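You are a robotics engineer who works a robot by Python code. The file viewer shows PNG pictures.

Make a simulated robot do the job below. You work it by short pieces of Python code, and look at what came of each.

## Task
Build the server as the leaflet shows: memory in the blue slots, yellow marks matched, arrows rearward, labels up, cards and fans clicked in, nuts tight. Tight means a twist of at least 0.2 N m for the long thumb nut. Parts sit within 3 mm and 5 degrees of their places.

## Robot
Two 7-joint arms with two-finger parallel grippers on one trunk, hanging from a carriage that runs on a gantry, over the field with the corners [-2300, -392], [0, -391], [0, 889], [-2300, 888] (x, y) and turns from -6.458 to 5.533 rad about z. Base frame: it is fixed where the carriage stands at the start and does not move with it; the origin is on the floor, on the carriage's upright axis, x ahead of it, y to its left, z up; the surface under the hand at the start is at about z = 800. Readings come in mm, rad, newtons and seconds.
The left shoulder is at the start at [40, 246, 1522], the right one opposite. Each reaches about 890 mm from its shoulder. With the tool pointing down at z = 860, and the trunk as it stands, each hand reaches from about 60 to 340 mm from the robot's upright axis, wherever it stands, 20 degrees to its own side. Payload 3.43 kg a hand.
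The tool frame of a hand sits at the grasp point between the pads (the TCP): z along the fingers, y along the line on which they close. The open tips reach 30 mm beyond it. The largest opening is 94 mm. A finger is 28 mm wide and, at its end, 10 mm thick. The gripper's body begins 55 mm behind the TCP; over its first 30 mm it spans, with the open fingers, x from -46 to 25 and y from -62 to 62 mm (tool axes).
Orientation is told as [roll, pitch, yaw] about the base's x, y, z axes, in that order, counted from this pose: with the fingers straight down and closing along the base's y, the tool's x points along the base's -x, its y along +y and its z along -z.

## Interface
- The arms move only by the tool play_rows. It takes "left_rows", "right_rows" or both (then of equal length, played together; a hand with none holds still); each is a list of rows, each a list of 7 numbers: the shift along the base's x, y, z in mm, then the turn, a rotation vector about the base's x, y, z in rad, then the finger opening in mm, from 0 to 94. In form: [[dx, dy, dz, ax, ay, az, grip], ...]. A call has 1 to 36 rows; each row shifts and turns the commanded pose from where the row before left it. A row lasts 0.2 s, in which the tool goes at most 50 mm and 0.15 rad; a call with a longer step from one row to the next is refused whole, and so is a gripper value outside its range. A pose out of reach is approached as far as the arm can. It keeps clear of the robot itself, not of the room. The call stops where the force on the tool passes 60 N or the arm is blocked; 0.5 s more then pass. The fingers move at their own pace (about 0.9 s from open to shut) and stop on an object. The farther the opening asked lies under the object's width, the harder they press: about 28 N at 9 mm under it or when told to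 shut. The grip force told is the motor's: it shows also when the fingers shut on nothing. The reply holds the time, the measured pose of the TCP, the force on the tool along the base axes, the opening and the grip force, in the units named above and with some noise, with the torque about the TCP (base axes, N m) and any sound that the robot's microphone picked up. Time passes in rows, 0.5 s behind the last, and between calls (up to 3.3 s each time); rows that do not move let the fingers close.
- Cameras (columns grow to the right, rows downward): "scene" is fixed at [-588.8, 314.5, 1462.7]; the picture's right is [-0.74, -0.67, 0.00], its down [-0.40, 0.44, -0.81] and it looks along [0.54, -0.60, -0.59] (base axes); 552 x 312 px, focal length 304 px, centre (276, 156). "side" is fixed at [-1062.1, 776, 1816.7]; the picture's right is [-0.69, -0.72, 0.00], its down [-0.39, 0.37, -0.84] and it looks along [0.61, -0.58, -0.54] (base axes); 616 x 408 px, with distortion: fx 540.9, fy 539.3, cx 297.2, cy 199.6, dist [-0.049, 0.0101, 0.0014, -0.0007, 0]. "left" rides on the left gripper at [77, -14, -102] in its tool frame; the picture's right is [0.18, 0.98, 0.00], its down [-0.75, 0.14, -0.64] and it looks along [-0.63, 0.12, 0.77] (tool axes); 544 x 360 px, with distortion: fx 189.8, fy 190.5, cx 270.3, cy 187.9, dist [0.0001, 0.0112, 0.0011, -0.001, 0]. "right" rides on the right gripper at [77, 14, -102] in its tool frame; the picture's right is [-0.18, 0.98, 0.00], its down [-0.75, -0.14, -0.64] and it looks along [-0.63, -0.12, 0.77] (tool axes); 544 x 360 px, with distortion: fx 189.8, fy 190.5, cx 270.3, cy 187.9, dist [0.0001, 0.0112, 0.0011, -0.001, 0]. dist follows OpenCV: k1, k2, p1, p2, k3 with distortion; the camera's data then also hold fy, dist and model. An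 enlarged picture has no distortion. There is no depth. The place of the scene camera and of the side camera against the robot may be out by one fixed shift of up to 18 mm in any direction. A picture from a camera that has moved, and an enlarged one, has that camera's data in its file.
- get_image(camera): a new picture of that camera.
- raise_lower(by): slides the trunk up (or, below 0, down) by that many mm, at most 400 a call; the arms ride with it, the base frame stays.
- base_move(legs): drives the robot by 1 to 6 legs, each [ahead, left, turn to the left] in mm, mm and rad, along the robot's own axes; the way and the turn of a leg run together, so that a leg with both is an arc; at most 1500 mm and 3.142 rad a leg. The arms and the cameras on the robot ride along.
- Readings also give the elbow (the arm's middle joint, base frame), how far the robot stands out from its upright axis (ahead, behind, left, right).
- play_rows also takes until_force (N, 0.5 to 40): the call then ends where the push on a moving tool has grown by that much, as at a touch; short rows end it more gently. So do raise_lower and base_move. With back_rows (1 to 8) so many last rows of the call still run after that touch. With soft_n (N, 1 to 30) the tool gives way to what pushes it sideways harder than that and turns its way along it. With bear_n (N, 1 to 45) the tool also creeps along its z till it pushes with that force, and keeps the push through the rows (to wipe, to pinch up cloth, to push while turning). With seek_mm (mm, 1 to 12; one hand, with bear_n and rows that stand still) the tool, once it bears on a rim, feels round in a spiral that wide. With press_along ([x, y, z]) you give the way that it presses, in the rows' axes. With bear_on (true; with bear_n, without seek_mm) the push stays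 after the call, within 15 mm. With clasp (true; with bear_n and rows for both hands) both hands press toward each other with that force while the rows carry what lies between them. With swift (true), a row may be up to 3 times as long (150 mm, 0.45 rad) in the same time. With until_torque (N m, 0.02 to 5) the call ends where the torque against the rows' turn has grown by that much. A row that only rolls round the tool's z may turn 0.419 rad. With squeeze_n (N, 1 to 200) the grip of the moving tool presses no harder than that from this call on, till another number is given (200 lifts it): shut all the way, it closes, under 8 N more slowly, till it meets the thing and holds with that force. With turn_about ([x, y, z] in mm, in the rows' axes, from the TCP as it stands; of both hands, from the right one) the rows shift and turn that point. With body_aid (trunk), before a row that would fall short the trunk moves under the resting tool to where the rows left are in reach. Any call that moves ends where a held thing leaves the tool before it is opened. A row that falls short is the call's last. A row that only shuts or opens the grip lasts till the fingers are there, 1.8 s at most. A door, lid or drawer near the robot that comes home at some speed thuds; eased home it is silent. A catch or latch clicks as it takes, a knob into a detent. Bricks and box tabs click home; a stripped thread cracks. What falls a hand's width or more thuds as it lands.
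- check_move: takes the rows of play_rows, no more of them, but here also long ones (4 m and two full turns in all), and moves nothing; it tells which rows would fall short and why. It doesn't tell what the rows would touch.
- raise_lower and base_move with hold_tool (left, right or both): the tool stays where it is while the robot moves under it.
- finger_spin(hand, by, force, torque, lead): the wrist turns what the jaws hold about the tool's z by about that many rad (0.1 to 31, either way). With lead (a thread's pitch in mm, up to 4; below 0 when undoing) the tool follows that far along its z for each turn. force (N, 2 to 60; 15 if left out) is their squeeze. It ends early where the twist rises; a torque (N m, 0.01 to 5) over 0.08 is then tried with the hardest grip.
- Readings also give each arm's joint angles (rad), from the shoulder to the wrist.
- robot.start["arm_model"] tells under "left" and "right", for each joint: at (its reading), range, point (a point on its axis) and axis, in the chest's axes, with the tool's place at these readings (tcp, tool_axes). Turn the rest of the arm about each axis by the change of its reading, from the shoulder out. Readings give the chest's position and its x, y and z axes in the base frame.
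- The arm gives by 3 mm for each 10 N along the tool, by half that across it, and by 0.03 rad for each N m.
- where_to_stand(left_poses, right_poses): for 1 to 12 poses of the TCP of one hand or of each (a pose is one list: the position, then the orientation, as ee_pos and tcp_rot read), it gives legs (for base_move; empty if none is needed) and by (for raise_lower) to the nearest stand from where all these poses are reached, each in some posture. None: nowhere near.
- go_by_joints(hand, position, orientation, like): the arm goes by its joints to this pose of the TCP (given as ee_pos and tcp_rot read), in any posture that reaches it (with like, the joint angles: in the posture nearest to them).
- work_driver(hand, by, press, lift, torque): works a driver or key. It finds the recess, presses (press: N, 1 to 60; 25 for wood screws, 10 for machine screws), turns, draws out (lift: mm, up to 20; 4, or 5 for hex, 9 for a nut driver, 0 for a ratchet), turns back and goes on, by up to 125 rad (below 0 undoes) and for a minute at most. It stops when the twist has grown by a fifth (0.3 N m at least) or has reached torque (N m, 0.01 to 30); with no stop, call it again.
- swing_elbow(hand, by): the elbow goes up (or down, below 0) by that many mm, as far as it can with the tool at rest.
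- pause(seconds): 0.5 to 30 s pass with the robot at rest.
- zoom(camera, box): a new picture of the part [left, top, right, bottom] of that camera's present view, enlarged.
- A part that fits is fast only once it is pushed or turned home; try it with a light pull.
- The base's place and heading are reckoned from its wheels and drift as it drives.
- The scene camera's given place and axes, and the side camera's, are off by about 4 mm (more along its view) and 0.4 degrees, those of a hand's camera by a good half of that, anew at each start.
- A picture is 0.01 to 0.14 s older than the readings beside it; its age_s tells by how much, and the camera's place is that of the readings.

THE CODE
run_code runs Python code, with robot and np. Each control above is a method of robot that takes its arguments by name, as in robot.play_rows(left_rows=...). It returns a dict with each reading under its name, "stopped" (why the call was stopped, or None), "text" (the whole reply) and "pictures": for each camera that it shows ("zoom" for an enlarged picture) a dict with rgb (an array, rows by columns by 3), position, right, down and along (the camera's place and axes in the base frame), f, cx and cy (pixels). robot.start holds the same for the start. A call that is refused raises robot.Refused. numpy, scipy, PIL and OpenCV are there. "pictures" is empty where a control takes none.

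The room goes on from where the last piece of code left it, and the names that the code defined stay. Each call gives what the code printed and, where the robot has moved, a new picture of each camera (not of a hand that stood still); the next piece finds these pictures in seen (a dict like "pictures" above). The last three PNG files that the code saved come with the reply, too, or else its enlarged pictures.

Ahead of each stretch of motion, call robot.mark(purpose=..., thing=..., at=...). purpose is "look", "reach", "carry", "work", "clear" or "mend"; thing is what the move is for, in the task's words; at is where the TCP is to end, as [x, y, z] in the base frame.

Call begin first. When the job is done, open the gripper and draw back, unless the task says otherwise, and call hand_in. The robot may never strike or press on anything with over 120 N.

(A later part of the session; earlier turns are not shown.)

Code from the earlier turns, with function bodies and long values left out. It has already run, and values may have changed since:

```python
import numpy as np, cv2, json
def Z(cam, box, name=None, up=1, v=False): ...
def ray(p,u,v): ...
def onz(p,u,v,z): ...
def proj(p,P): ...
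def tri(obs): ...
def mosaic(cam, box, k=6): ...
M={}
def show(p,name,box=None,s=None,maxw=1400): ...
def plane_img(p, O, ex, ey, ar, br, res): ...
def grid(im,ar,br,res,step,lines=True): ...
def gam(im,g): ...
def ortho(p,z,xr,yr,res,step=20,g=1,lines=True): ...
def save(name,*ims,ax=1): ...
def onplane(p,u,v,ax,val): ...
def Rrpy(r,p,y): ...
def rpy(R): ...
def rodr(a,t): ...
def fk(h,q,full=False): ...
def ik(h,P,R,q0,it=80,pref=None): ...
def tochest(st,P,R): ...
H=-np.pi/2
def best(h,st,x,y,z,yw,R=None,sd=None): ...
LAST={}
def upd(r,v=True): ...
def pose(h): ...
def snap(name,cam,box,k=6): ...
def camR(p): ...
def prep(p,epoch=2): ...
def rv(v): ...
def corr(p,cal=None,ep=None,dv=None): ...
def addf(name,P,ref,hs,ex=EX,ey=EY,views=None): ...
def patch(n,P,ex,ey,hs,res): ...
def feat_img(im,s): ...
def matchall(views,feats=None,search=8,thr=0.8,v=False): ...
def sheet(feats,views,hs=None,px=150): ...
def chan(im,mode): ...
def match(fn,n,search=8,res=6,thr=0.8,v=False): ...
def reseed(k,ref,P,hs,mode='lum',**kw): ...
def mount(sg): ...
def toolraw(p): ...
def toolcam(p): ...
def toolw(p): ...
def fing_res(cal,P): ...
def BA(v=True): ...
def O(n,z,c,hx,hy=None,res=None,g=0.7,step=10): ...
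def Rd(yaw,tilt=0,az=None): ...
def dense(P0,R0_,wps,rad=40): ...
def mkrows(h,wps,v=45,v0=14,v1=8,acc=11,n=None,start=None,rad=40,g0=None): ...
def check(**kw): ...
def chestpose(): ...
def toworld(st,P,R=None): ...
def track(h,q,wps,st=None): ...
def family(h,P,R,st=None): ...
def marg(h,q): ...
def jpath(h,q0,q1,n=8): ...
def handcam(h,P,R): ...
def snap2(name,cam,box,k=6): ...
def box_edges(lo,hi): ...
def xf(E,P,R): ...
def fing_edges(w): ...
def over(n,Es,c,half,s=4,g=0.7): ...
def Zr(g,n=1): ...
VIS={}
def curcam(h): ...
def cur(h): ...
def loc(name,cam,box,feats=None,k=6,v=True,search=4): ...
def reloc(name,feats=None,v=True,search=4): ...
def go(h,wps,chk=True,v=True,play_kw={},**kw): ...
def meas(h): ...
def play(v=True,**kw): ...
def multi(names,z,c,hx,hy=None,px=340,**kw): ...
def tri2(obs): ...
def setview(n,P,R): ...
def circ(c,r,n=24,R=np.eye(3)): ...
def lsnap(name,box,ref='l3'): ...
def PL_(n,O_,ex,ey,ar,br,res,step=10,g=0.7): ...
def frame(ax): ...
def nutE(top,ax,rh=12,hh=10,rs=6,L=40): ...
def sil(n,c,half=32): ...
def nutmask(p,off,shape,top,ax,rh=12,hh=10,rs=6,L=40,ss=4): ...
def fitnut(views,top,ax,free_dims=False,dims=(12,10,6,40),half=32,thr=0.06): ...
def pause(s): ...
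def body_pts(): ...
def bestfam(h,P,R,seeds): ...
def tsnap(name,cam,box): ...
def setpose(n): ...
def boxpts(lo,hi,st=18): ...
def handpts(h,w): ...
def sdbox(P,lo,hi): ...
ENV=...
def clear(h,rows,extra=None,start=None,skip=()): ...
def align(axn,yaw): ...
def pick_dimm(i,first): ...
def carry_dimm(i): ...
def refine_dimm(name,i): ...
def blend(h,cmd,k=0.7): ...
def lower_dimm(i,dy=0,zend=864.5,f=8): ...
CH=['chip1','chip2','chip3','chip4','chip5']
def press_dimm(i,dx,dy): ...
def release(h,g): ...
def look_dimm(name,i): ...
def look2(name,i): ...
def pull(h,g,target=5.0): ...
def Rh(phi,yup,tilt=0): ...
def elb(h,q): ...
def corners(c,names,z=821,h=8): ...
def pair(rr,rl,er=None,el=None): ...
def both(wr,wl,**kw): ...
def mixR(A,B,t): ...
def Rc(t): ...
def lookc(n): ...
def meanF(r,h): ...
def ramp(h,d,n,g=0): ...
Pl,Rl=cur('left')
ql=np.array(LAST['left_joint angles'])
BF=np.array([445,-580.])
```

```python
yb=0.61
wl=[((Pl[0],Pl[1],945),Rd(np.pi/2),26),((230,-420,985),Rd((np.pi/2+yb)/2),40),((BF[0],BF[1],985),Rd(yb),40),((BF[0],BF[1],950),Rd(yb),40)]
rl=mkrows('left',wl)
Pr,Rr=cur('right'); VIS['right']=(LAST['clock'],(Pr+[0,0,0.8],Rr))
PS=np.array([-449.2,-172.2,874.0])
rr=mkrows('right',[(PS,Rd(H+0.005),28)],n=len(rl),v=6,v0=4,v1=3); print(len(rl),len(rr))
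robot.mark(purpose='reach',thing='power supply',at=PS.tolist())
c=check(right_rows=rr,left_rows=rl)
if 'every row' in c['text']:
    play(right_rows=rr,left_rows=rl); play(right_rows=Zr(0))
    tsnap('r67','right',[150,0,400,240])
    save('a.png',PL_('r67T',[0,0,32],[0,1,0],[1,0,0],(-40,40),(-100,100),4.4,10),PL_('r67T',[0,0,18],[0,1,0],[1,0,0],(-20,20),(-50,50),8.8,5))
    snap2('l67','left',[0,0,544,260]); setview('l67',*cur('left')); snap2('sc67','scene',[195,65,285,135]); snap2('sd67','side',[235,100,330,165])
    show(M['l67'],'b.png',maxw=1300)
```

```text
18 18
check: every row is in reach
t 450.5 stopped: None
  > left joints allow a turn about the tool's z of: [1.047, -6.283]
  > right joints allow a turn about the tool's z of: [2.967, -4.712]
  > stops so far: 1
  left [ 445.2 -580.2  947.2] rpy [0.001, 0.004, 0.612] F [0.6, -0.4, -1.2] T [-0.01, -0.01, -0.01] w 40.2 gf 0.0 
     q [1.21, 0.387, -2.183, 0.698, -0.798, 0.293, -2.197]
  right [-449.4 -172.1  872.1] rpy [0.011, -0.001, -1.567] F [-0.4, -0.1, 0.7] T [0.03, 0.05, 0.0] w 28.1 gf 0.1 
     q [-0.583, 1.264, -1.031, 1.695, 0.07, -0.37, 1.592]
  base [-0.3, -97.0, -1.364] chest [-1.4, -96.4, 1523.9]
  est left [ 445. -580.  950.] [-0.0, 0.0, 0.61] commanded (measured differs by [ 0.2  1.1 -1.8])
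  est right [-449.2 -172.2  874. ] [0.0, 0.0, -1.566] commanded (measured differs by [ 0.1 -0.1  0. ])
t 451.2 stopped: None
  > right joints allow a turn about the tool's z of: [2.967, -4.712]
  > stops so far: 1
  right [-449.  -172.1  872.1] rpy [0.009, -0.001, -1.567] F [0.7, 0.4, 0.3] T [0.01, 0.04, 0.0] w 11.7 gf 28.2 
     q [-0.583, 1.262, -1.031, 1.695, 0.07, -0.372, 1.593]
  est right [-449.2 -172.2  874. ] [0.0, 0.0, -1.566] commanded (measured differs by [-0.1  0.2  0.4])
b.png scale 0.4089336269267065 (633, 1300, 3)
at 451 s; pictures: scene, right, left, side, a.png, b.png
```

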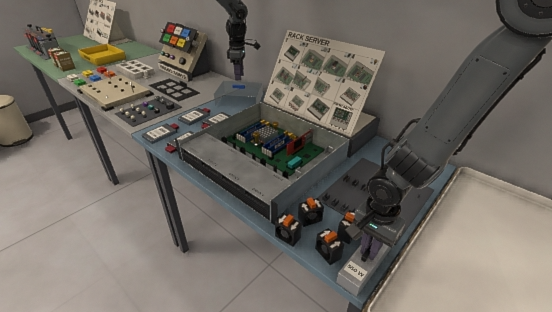

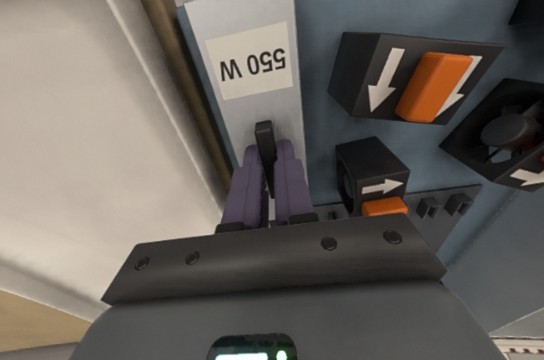

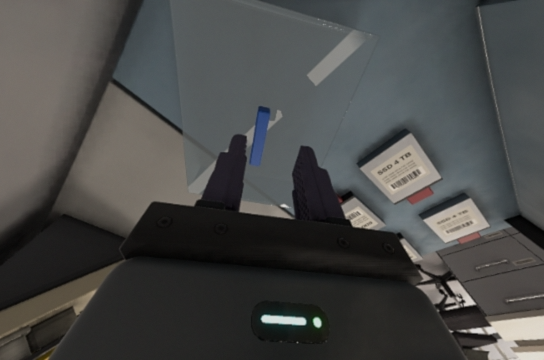

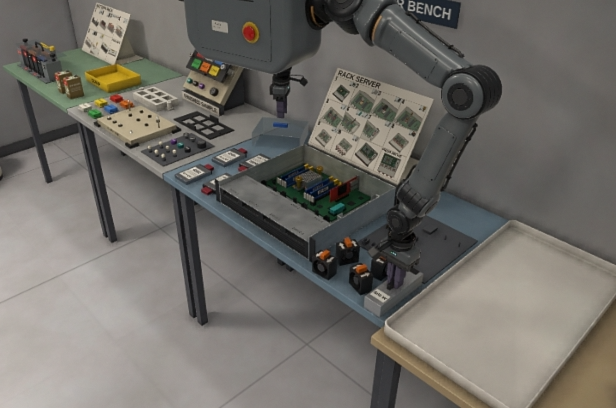

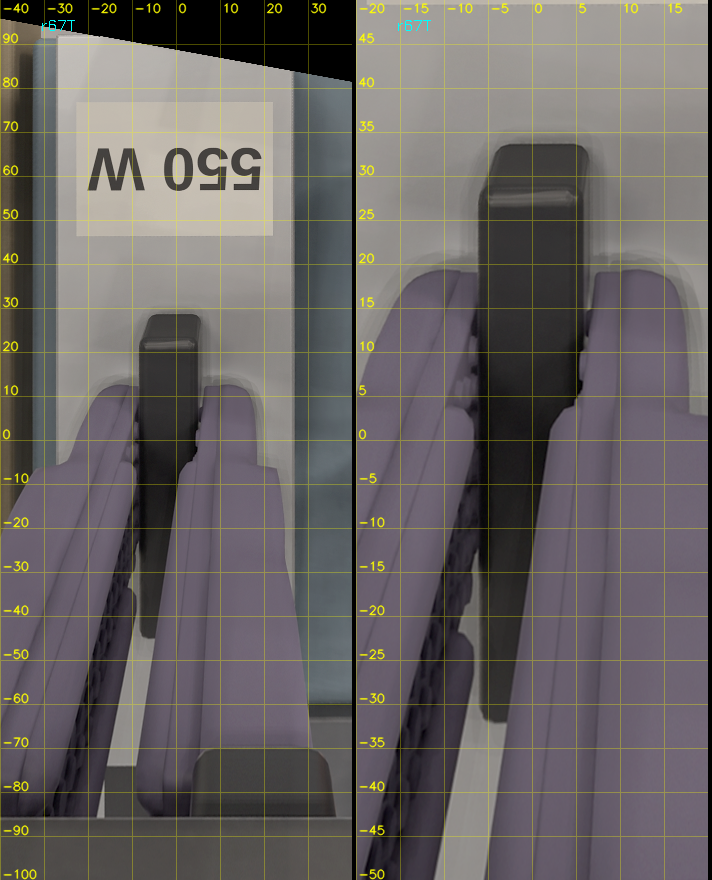

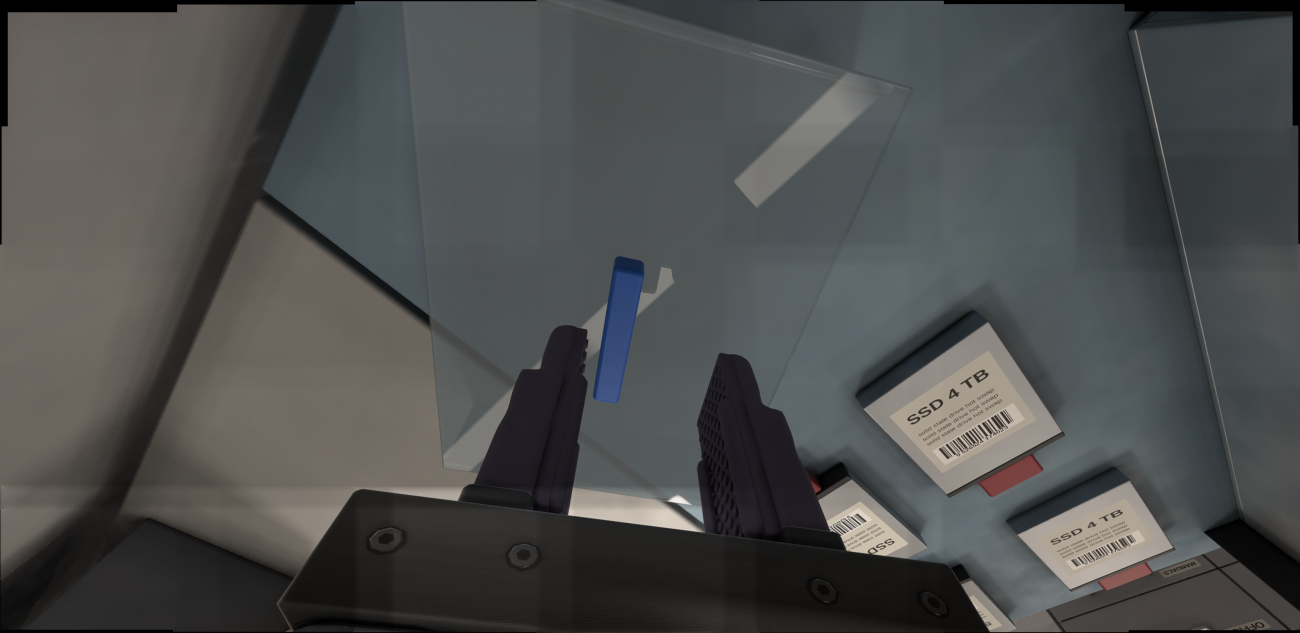

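```python
PT=np.array([-138.9,-410.2,876.3]); psuT=boxpts((-93,-27,31),(91.5,27,71.3),12)
robot.mark(purpose='carry',thing='power supply',at=PT.tolist())
play(right_rows=[[0,0,5,0,0,0,0],[0,0,12,0,0,0,0],[0,0,18,0,0,0,0]])
tsnap('r68','right',[150,0,400,240])
save('a.png',PL_('r67T',[0,0,31.3],[0,1,0],[1,0,0],(-40,40),(-100,100),4.4,10),PL_('r68T',[0,0,31.3],[0,1,0],[1,0,0],(-40,40),(-100,100),4.4,10))
wr=[((PS[0],PS[1],990),Rd(H)),((PT[0]+1,PT[1]+3,995),Rd(H)),((PT[0]+0.5,PT[1]+2.5,910),Rd(H))]
rr=mkrows('right',wr,v=40,v0=14,v1=7,rad=28,acc=9); print(len(rr)); clear('right',rr,extra=psuT,skip=('psu',)); check(right_rows=rr); print(track('right',LAST['right_joint angles'],wr)[:2])
```

```text
t 452.9 stopped: None
  > right joints allow a turn about the tool's z of: [1.396, -4.712]
  > stops so far: 1
  right [-451.  -173.1  907.1] rpy [0.011, -0.001, -1.567] F [-0.2, 0.3, -6.4] T [0.03, -0.01, -0.01] w 11.7 gf 27.3 
     q [-0.63, 1.37, -1.033, 1.819, 0.112, -0.398, 1.628]
  est right [-449.2 -172.2  909. ] [0.0, 0.0, -1.566] commanded (measured differs by [-0.7 -1.6 -1. ])
18
right clear: {'table': (37, 18), 'stand': (29, 16), 'wallR': (13, 18), 'wallB': (16, 16), 'fans': (12, 2), 'leaflet': (27, 15)}
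check: every row is in reach
(array([ 0.15,  0.66, -0.89,  1.7 , -1.07, -0.96,  2.15]), array([ 0.45,  0.95,  1.5 ,  0.28, -0.03,  1.03,  0.43]))
at 453 s; pictures: scene, right, side, a.png
```

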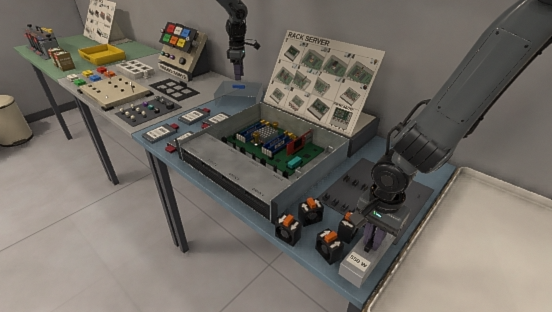

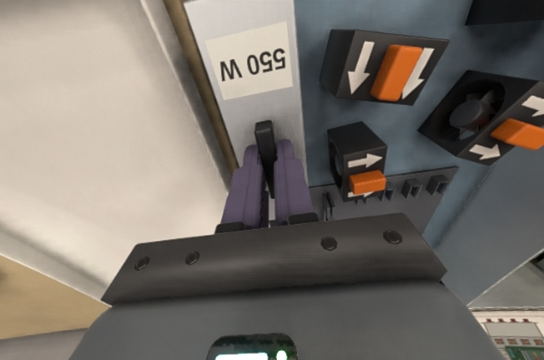

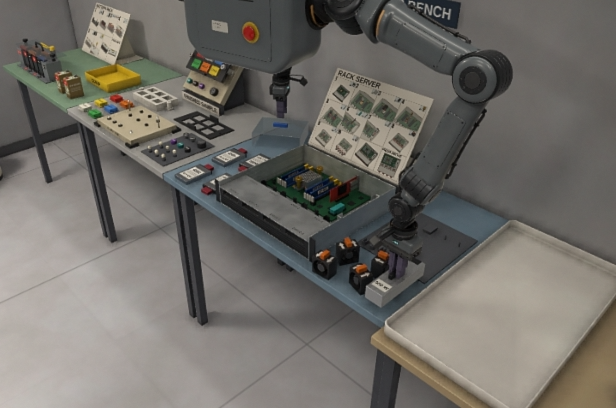

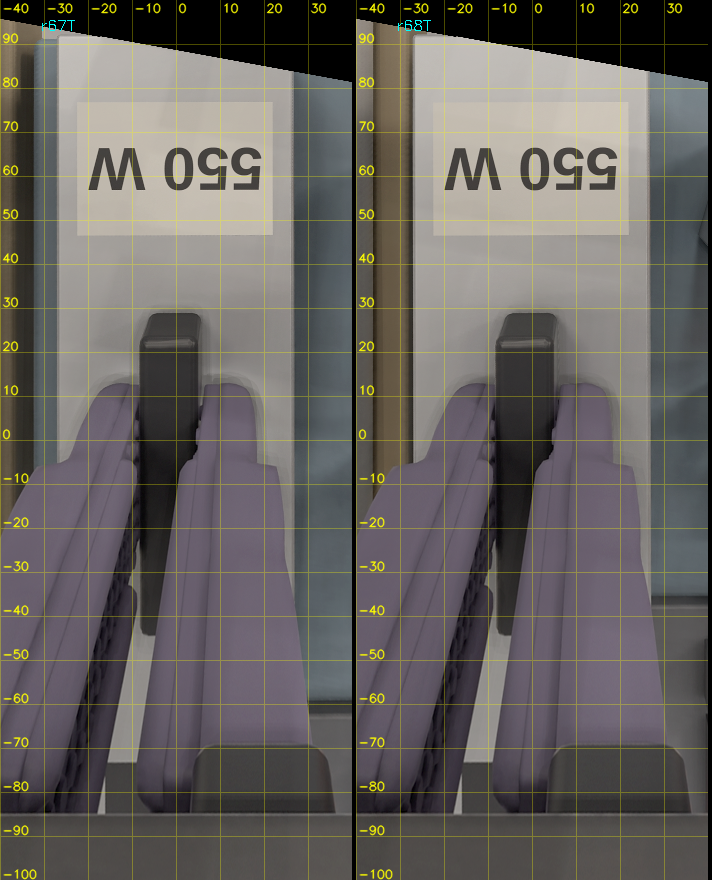

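```python
ENV['wallB']=((-183,-511,800),(240,-508,886)); ENV['wallR']=((-183,-511,800),(-180,-110,886))
play(right_rows=rr)
pE=box_edges((-92.8,-27,31.3),(91.4,26.8,71.3)); gE=box_edges((-169.4,-507,805),(-108.6,-315,830))
def lookp(n):
    loc(n,'right',[130,0,470,230],feats=CH); P,R=cur('right'); print('bottom front',P+R@[91.4,-0.1,71.3],'rear',P+R@[-92.8,-0.1,71.3])
    snap2('sc'+n,'scene',[270,120,360,200])
    save('a.png',over(n,[xf(pE,P,R),gE],np.array([-120,-350,835.]),70,None,0.7),over('sc'+n,[xf(pE,P,R),gE],np.array([-139,-411,845.]),110,None,0.7))
lookp('r69')
```

```text
t 456.9 stopped: None
  > right joints allow a turn about the tool's z of: [3.491, -5.934]
  > stops so far: 1
  right [-139.6 -408.8  907.8] rpy [0.007, -0.003, -1.576] F [0.1, 0.2, -6.3] T [0.01, -0.01, 0.0] w 11.7 gf 27.4 
     q [0.298, 0.721, -1.101, 1.702, -1.012, -0.871, 2.258]
  est right [-138.4 -407.7  910. ] [-0.0, -0.0, -1.571] commanded (measured differs by [-0.5  0.8  0.6])
r69 dv [-0.74  0.48  0.4  -1.17  1.9   0.34] [('chip1', 0.05), ('chip2', 0.04), ('chip3', 0.04)]
r69 tool [-140.7  -408.69  908.31] rpy mrad [    7.94    -1.52 -1576.89] raw [-139.79 -409.05  907.79] ee [-139.6 -408.8  907.8]
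bottom front [-139.67 -317.4   836.87] rear [-140.8  -501.6   837.15]
at 457 s; pictures: scene, right, side, a.png
```

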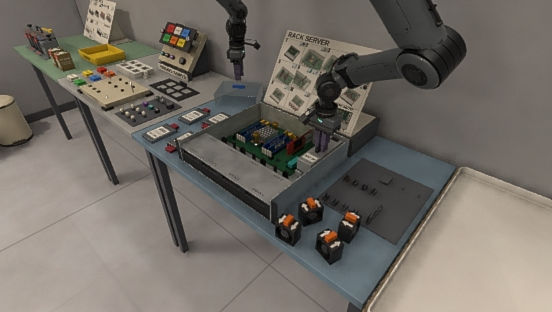

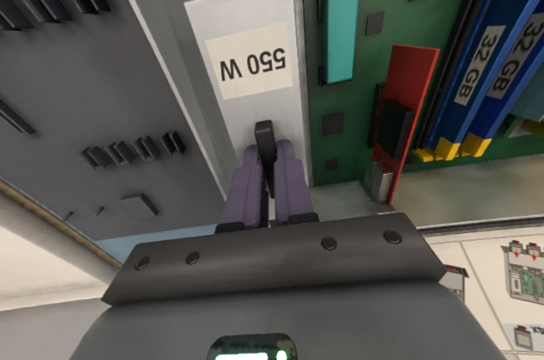

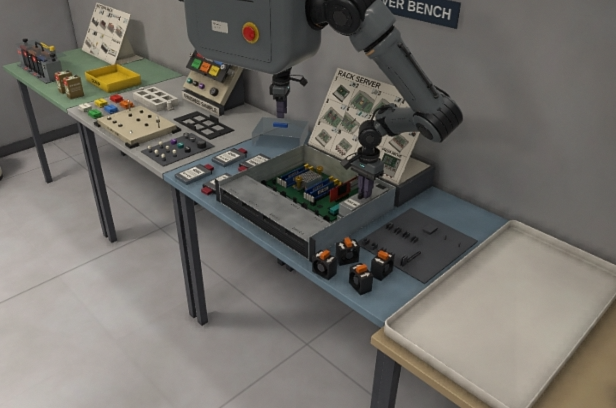

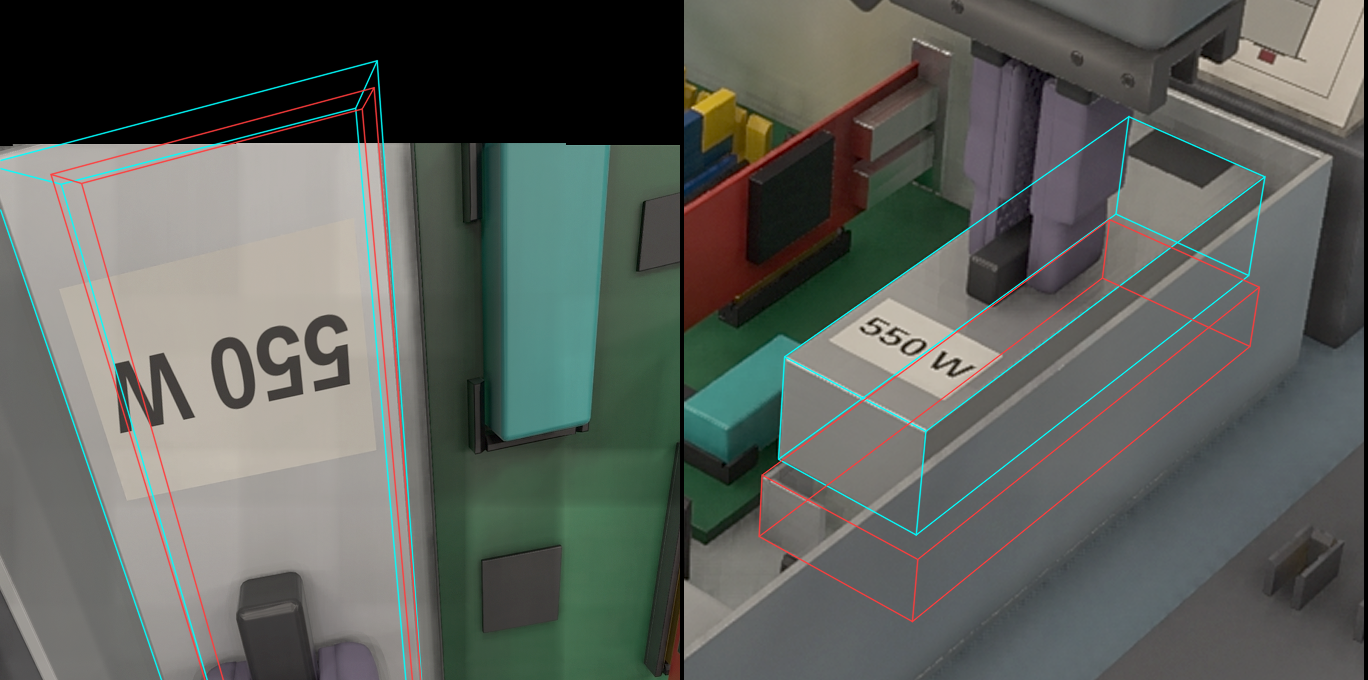

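```python
rows=[[1.1,-1.5,-3,0,0,0.006,0]]+[[0,0,-2.5,0,0,0,0]]*4+[[0,0,-4,0,0,0,0]]*4+[[0,0,-2,0,0,0,0]]*5
play(right_rows=rows,until_force=9)
lookp('r70')
```

```text
t 460.2 stopped: stopped in row 14 (right hand): the force on the tool changed by as much as was asked; the commanded pose now lies on the row's line, as far along as the tool got
  > right joints allow a turn about the tool's z of: [3.316, -5.934]
  > stops so far: 1
  > stopped in row 14 (right hand): the force on the tool changed by as much as was asked; the commanded pose now lies on the row's line, as far along as the tool got
  right [-137.8 -410.   875. ] rpy [0.007, -0.001, -1.57] F [0.9, -0.8, -6.9] T [-0.04, 0.03, -0.04] w 11.7 gf 27.9 
     q [0.291, 0.681, -1.14, 1.59, -0.885, -0.846, 2.133]
  est right [-138.92 -411.15  875.94] [0.006, -0.001, -1.57] measured
r70 dv [-1.07  2.4   0.35 -0.12  0.21 -0.13] [('chip1', 0.02), ('chip2', 0.03), ('chip3', 0.05)]
r70 tool [-139.15 -410.37  876.21] rpy mrad [    6.32    -0.62 -1569.84] raw [-138.05 -412.76  875.85] ee [-137.8 -410.   875. ]
bottom front [-138.88 -319.01  804.85] rear [-138.71 -503.21  804.97]
at 460 s; pictures: scene, right, side, a.png
```

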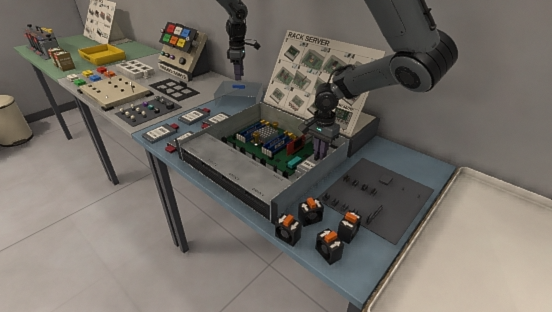

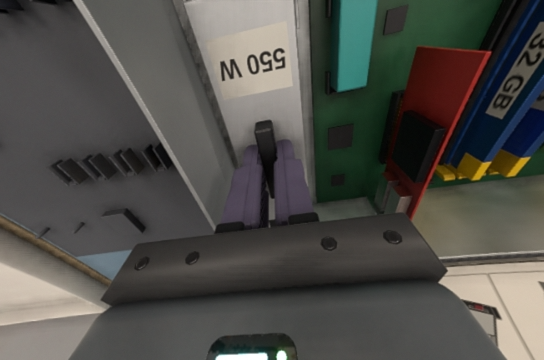

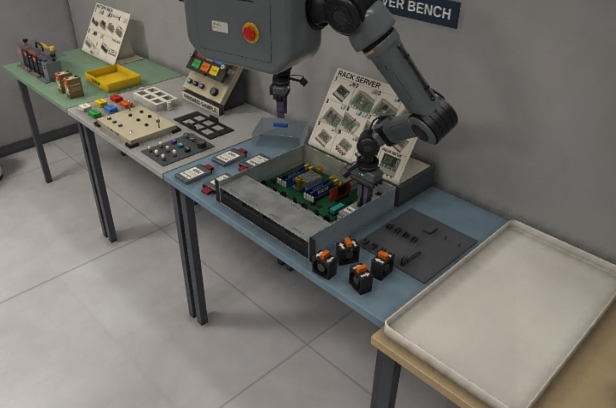

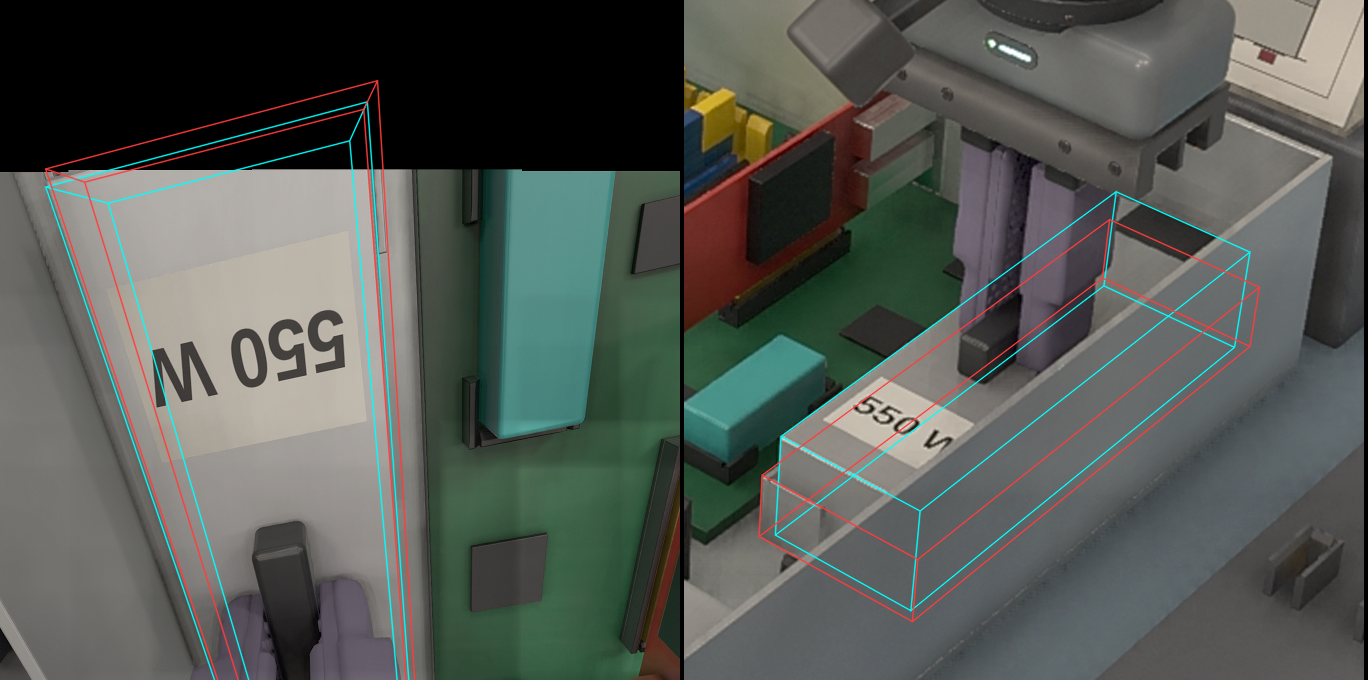

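```python
robot.mark(purpose='work',thing='power supply',at=PT.tolist())
r=play(right_rows=[[0,0,-2,0,0,0,0]]*6+Zr(0,2)); print(meanF(r,'right'))
```

```text
t 461.8 stopped: None
  > right joints allow a turn about the tool's z of: [3.316, -5.934]
  > stops so far: 1
  right [-138.3 -410.   874. ] rpy [0.005, 0.0, -1.567] F [-1.6, 6.4, 26.0] T [-0.03, 0.22, -0.11] w 11.6 gf 27.6 
     q [0.291, 0.674, -1.138, 1.578, -0.883, -0.845, 2.126]
  est right [-139.26 -410.38  874.6 ] [0.004, 0.0, -1.569] measured
[-1.88  6.23 26.22]
at 462 s; pictures: scene, side
```

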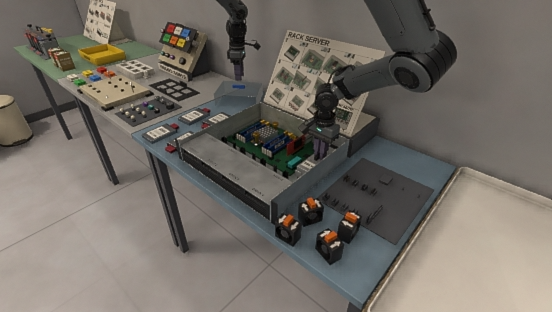

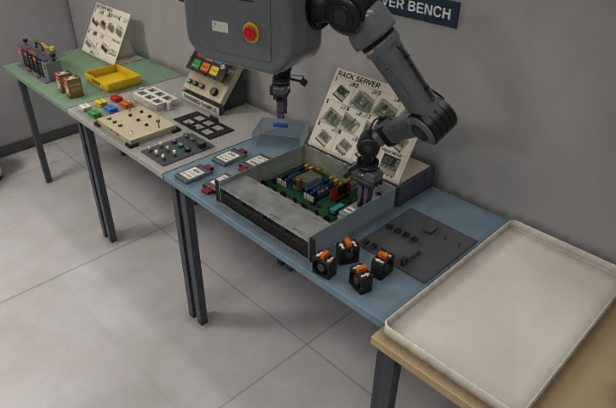

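```python
robot.mark(purpose='clear',thing='power supply',at=[-139,-410,945])
P0_=cur('right')
play(right_rows=[[0,0,4.5,0,0,0,0]]*2+Zr(28)); VIS['right']=(LAST['clock'],(np.array([-139.2,-410.4,875.3]),cur('right')[1]))
loc('r71','right',[130,0,470,230],feats=CH)
save('a.png',multi(['r66','sc58'],862,(-315,-165),105,105,px=680,step=10))
reloc('l57',CH,v=True)
save('b.png',O('r52w',825,(-75,-260),110,35,res=6),O('l57',825,(-75,-260),110,35,res=6),O('l2',825,(130,-260),110,35,res=6),ax=0)
```

```text
t 463.0 stopped: None
  > right joints allow a turn about the tool's z of: [3.316, -5.934]
  > stops so far: 1
  right [-137.6 -411.5  873.8] rpy [0.005, 0.0, -1.567] F [2.4, -0.8, 2.5] T [-0.01, -0.03, -0.05] w 27.2 gf 0.1 
     q [0.29, 0.674, -1.134, 1.58, -0.885, -0.846, 2.126]
  est right [-138.74 -410.74  874.75] [0.005, 0.001, -1.568] measured
r71 dv [-0.67  0.82  0.45 -0.18  0.5   0.56] [('chip1', 0.05), ('chip2', 0.08), ('chip3', 0.04)]
r71 tool [-138.12 -411.2   874.6 ] rpy mrad [    5.12     0.99 -1569.14] raw [-137.44 -412.    874.13] ee [-137.6 -411.5  873.8]
l57 dv [ 0.13  1.02 -0.41  1.14  1.84 -0.82] [('chip2', 0.05), ('chip3', 0.03), ('chip4', 0.01)]
l57 tool [ -32.13 -410.59 1045.96] rpy mrad [   -1.78    -1.32 -2865.61] raw [ -32.03 -411.79 1046.29] ee [ -31.1 -411.  1046.3]
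at 463 s; pictures: scene, right, side, a.png, b.png
```

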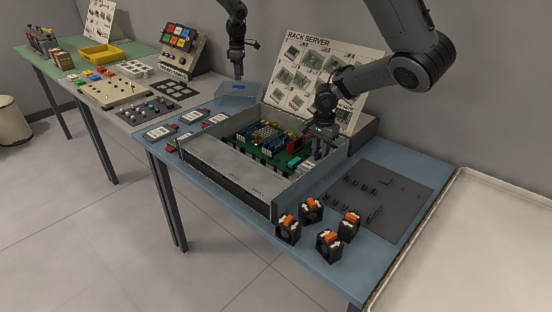

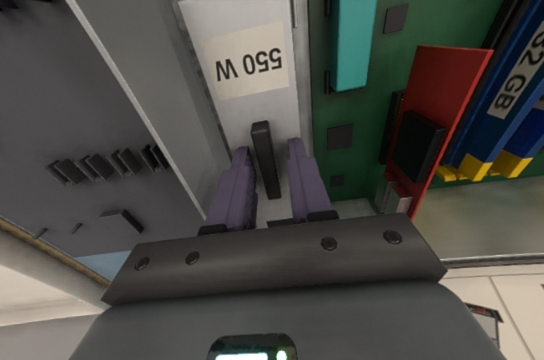

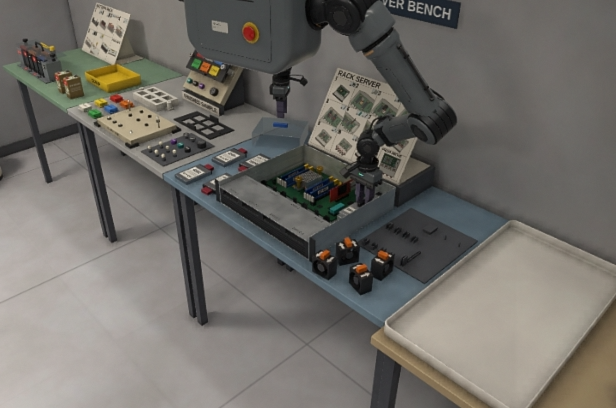

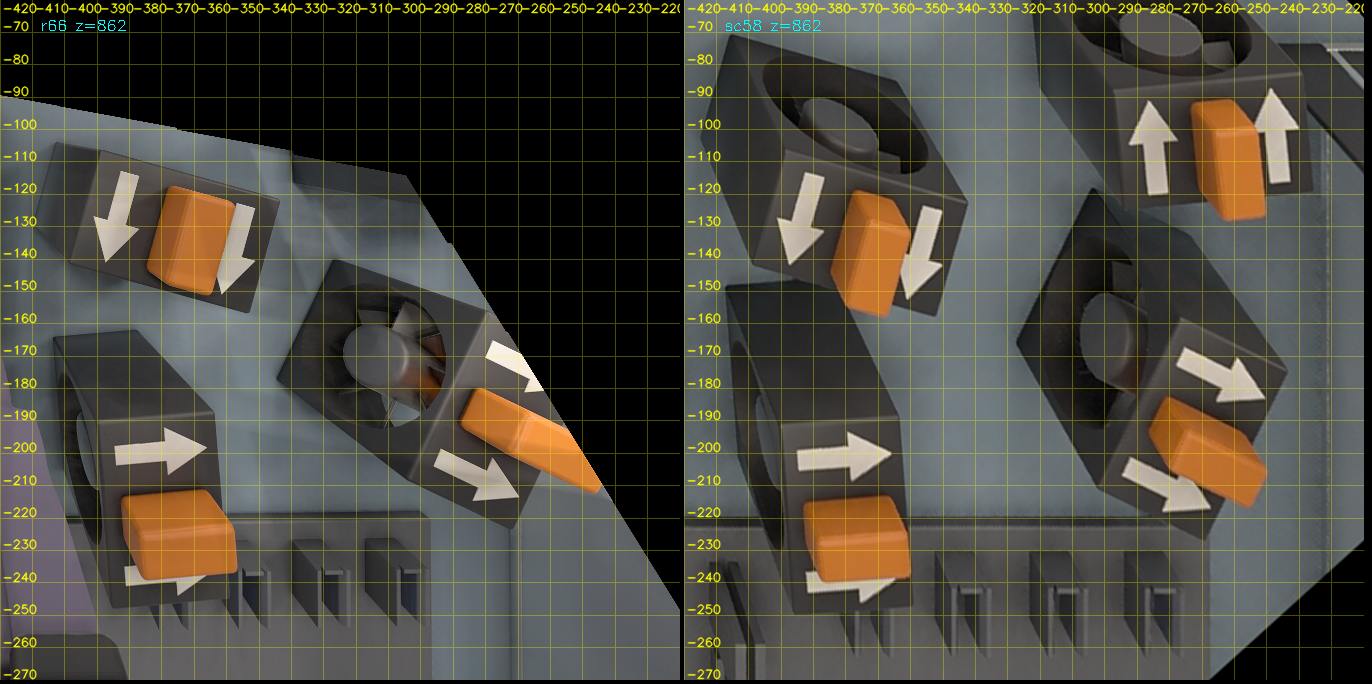

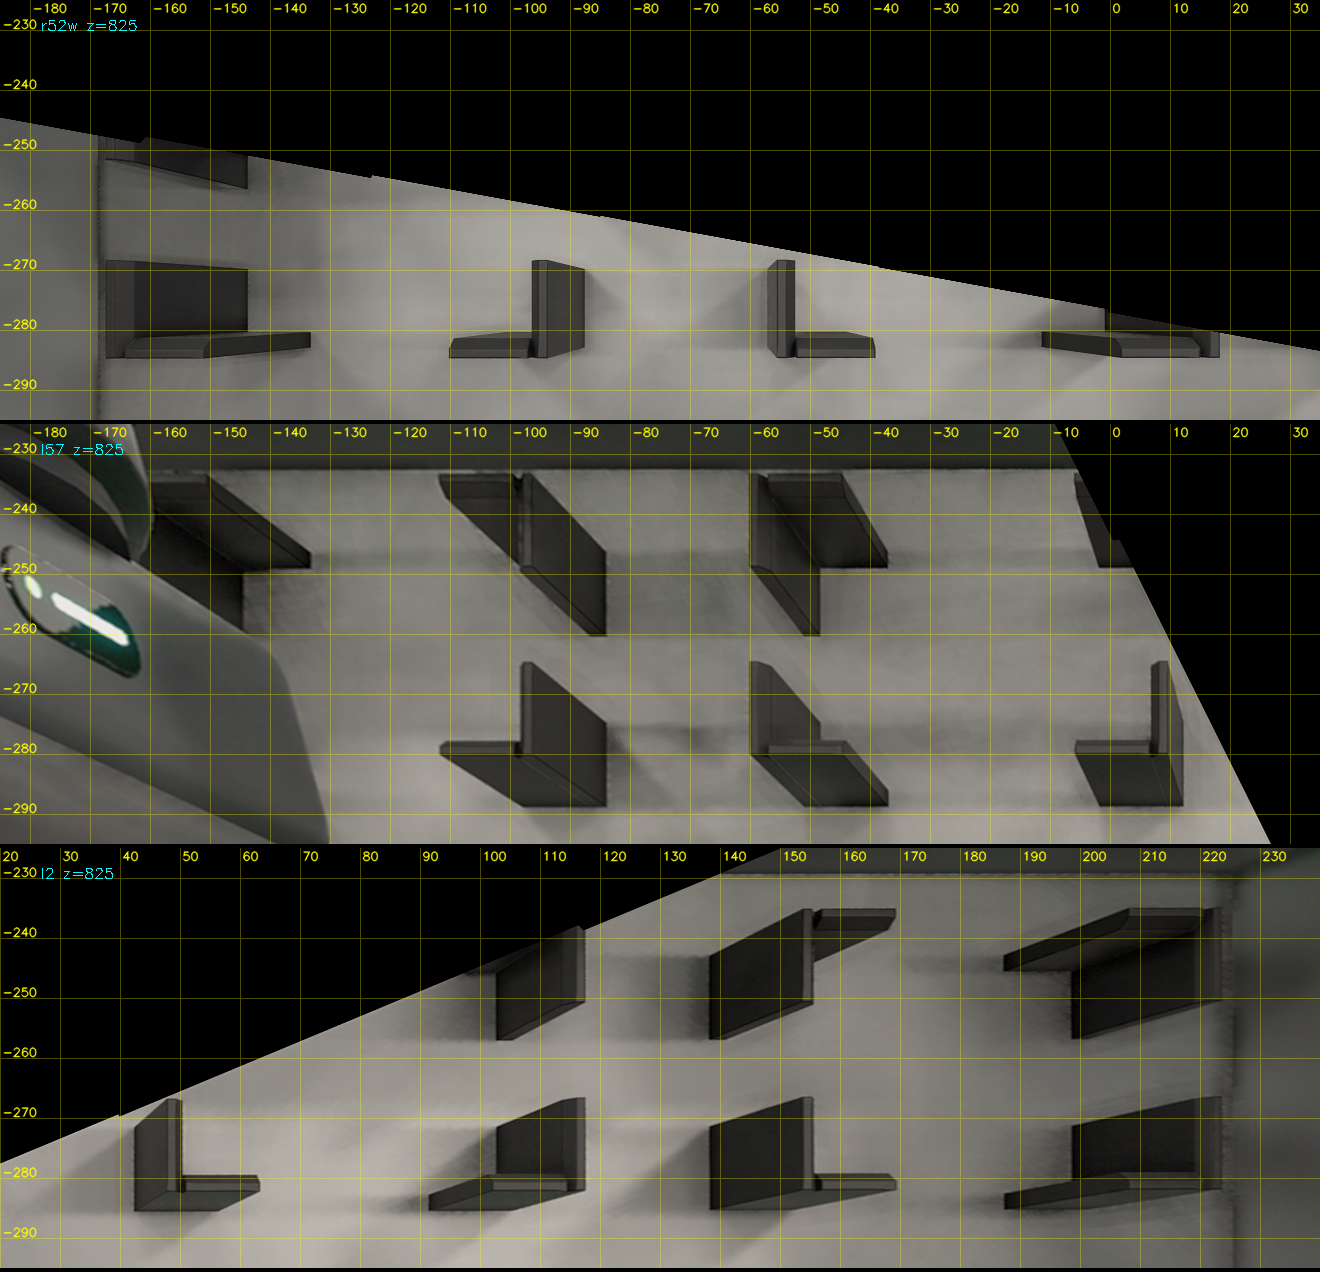

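```python
save('b.png',O('r52w',835,(-75,-260),110,32,res=6),O('l57',835,(-75,-260),110,32,res=6),O('l2',835,(130,-260),110,32,res=6),ax=0)
save('a.png',multi(['r66','sc58','sd58'],860,(-370,-178),45,85,px=450,step=10))
save('c.png',multi(['r66','sc58','sd58'],860,(-258,-153),45,85,px=450,step=10))
```

```text
at 463 s; pictures: b.png, a.png, c.png
```

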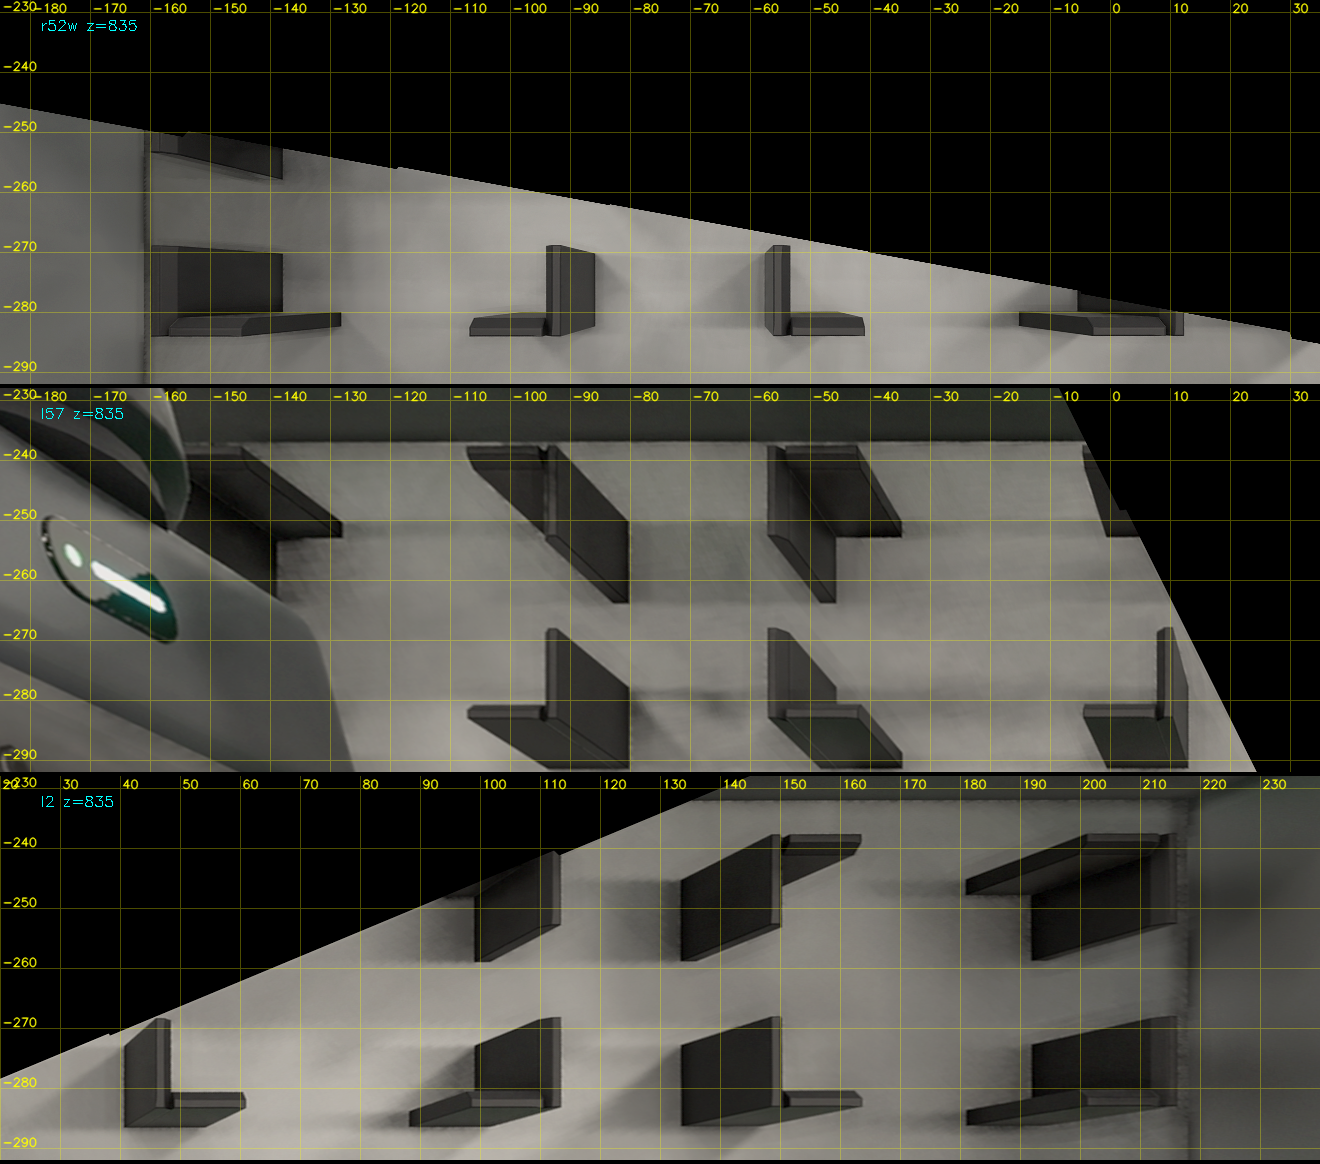

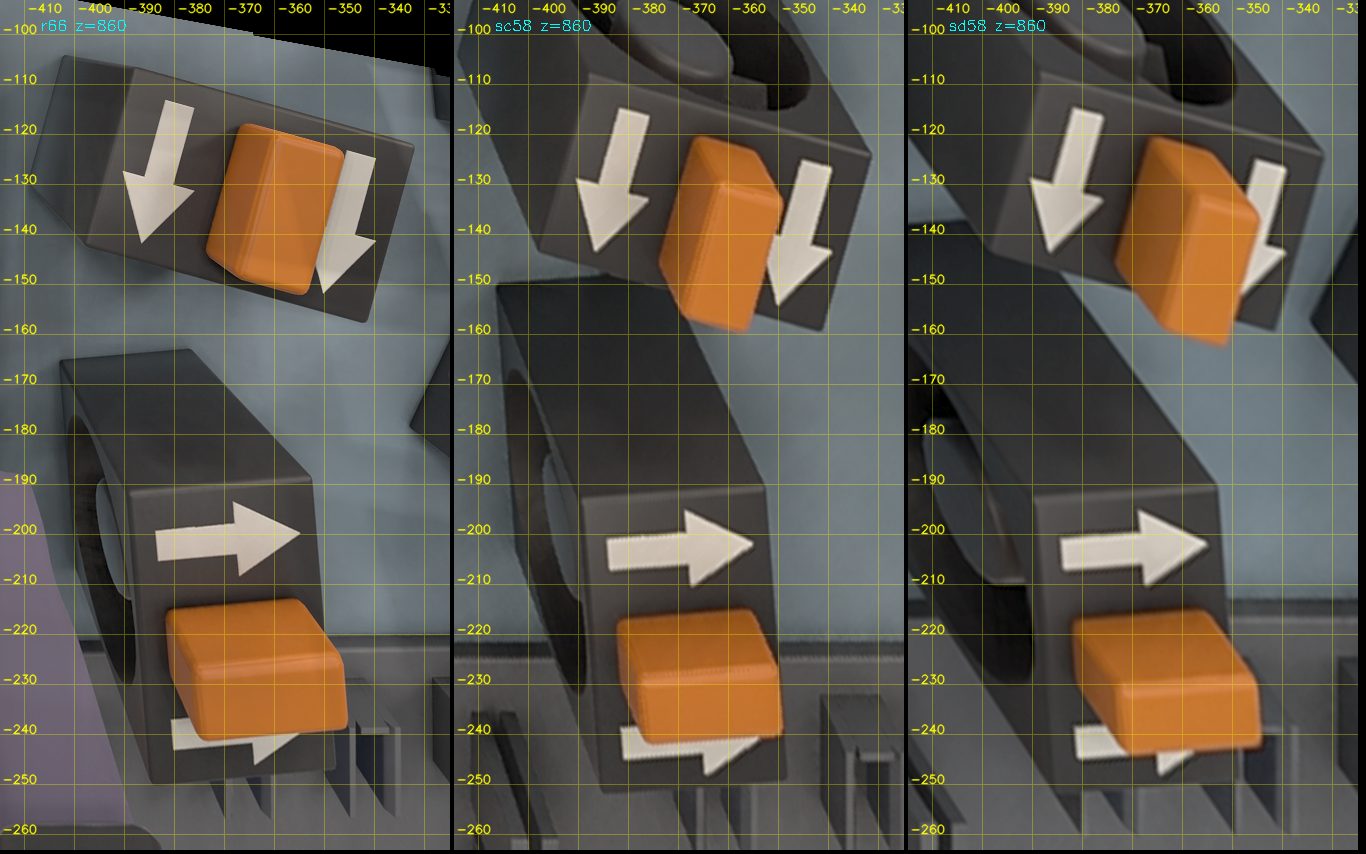

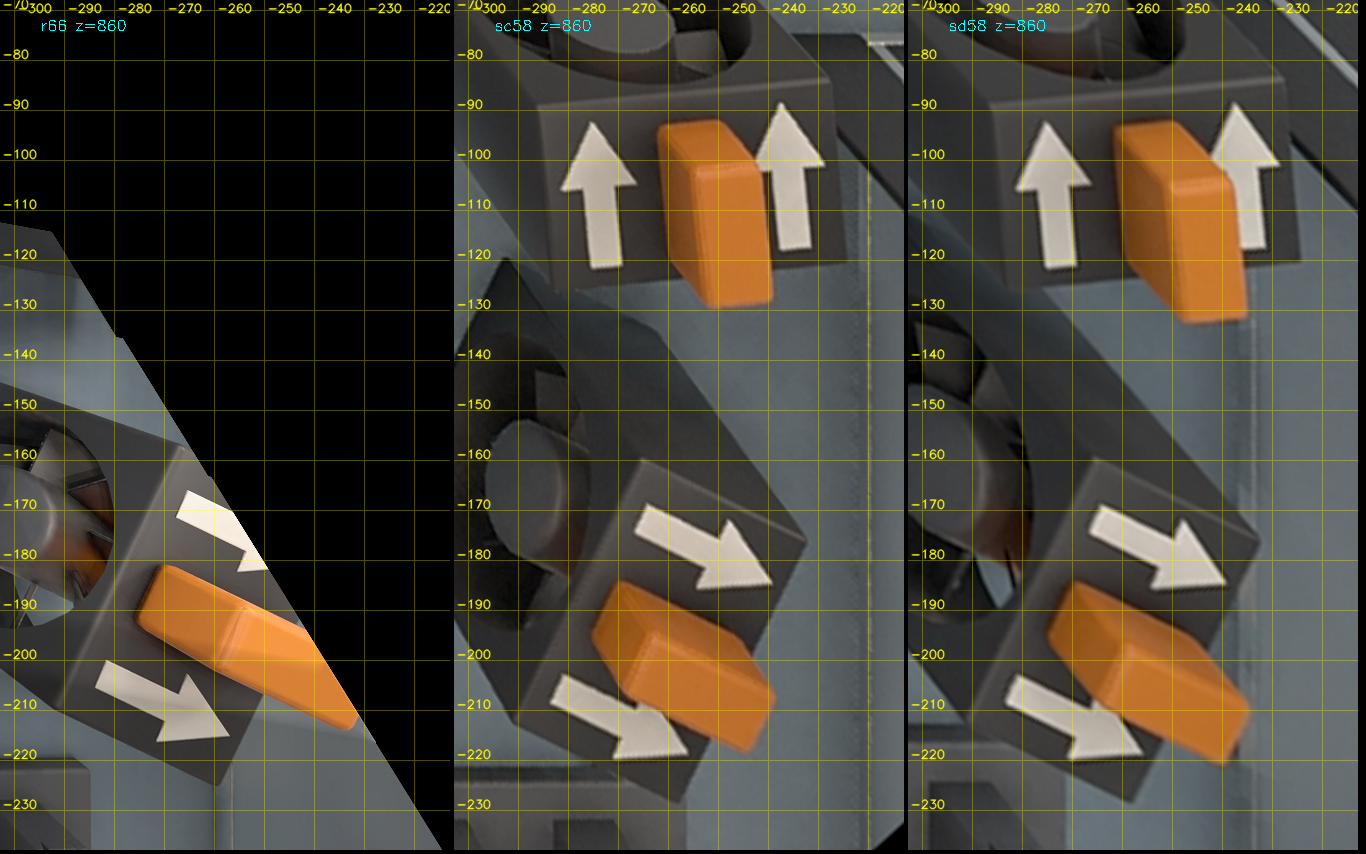

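```python
FAN={'A':(-255.3,-104.8,95.6),'B':(-261.7,-194.2,-26.3),'C':(-364.7,-133.6,-105.8),'D':(-368.8,-221.0,3.8)}
BX=[181.9,79.5,-22.9,-125.3]; BY_=-260.5
def to_fan(P,f,z=905):
    x,y,a=FAN[f]; a=np.radians(a); m=(np.array(P[:2])+[x,y])/2
    return [((P[0],P[1],945),Rd(H),28),((m[0],m[1],960),Rd((H+a)/2),34),((x,y,950),Rd(a),34),((x,y,z),Rd(a),34)]
def to_bay(f,i,z=931):
    x,y,a=FAN[f]; a=np.radians(a); m=(np.array([BX[i],BY_])+[x,y])/2
    return [((x,y,1000),Rd(a)),((m[0],m[1],1005),Rd((H+a)/2)),((BX[i],BY_,1000),Rd(H)),((BX[i],BY_,z),Rd(H))]
import itertools
q=np.array(LAST['right_joint angles']); P=cur('right')[0]
for f,i in zip('DBCA',(0,1,2,3)):
    q,m,_=track('right',q,to_fan(P,f,891.5)); print(f,'pick',q,m.min().round(2),m.argmin()+1)
    q,m,_=track('right',q,to_bay(f,i,894)); print('   bay',i+1,q,m.min().round(2),m.argmin()+1); P=np.array([BX[i],BY_,894])
```

```text
D pick [-0.02  1.28 -1.52  1.88 -0.03 -0.6   0.14] 0.28 5
   bay 1 [ 0.48 -0.19 -1.55  1.04 -1.01 -1.    2.69] -0.51 5
B pick [ 0.75  0.87 -2.49  1.96  0.06 -0.88  1.16] -0.03 5
   bay 2 [ 0.58  0.08 -1.74  1.42 -1.08 -0.93  2.96] -0.44 7
C pick [ 0.72  0.88 -2.86  1.86  0.54 -0.76  2.38] -0.4 3
   bay 3 [ 0.68  0.33 -1.93  1.69 -0.94 -0.9   3.  ] -0.54 7
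A pick [ 0.73 -0.45 -3.41  1.93 -0.29 -1.08  0.87] -0.85 3
   bay 4 [ 0.75  0.6  -2.1   1.87 -0.65 -0.9   2.78] -0.85 3
at 463 s; pictures: none, as the robot has not moved
```

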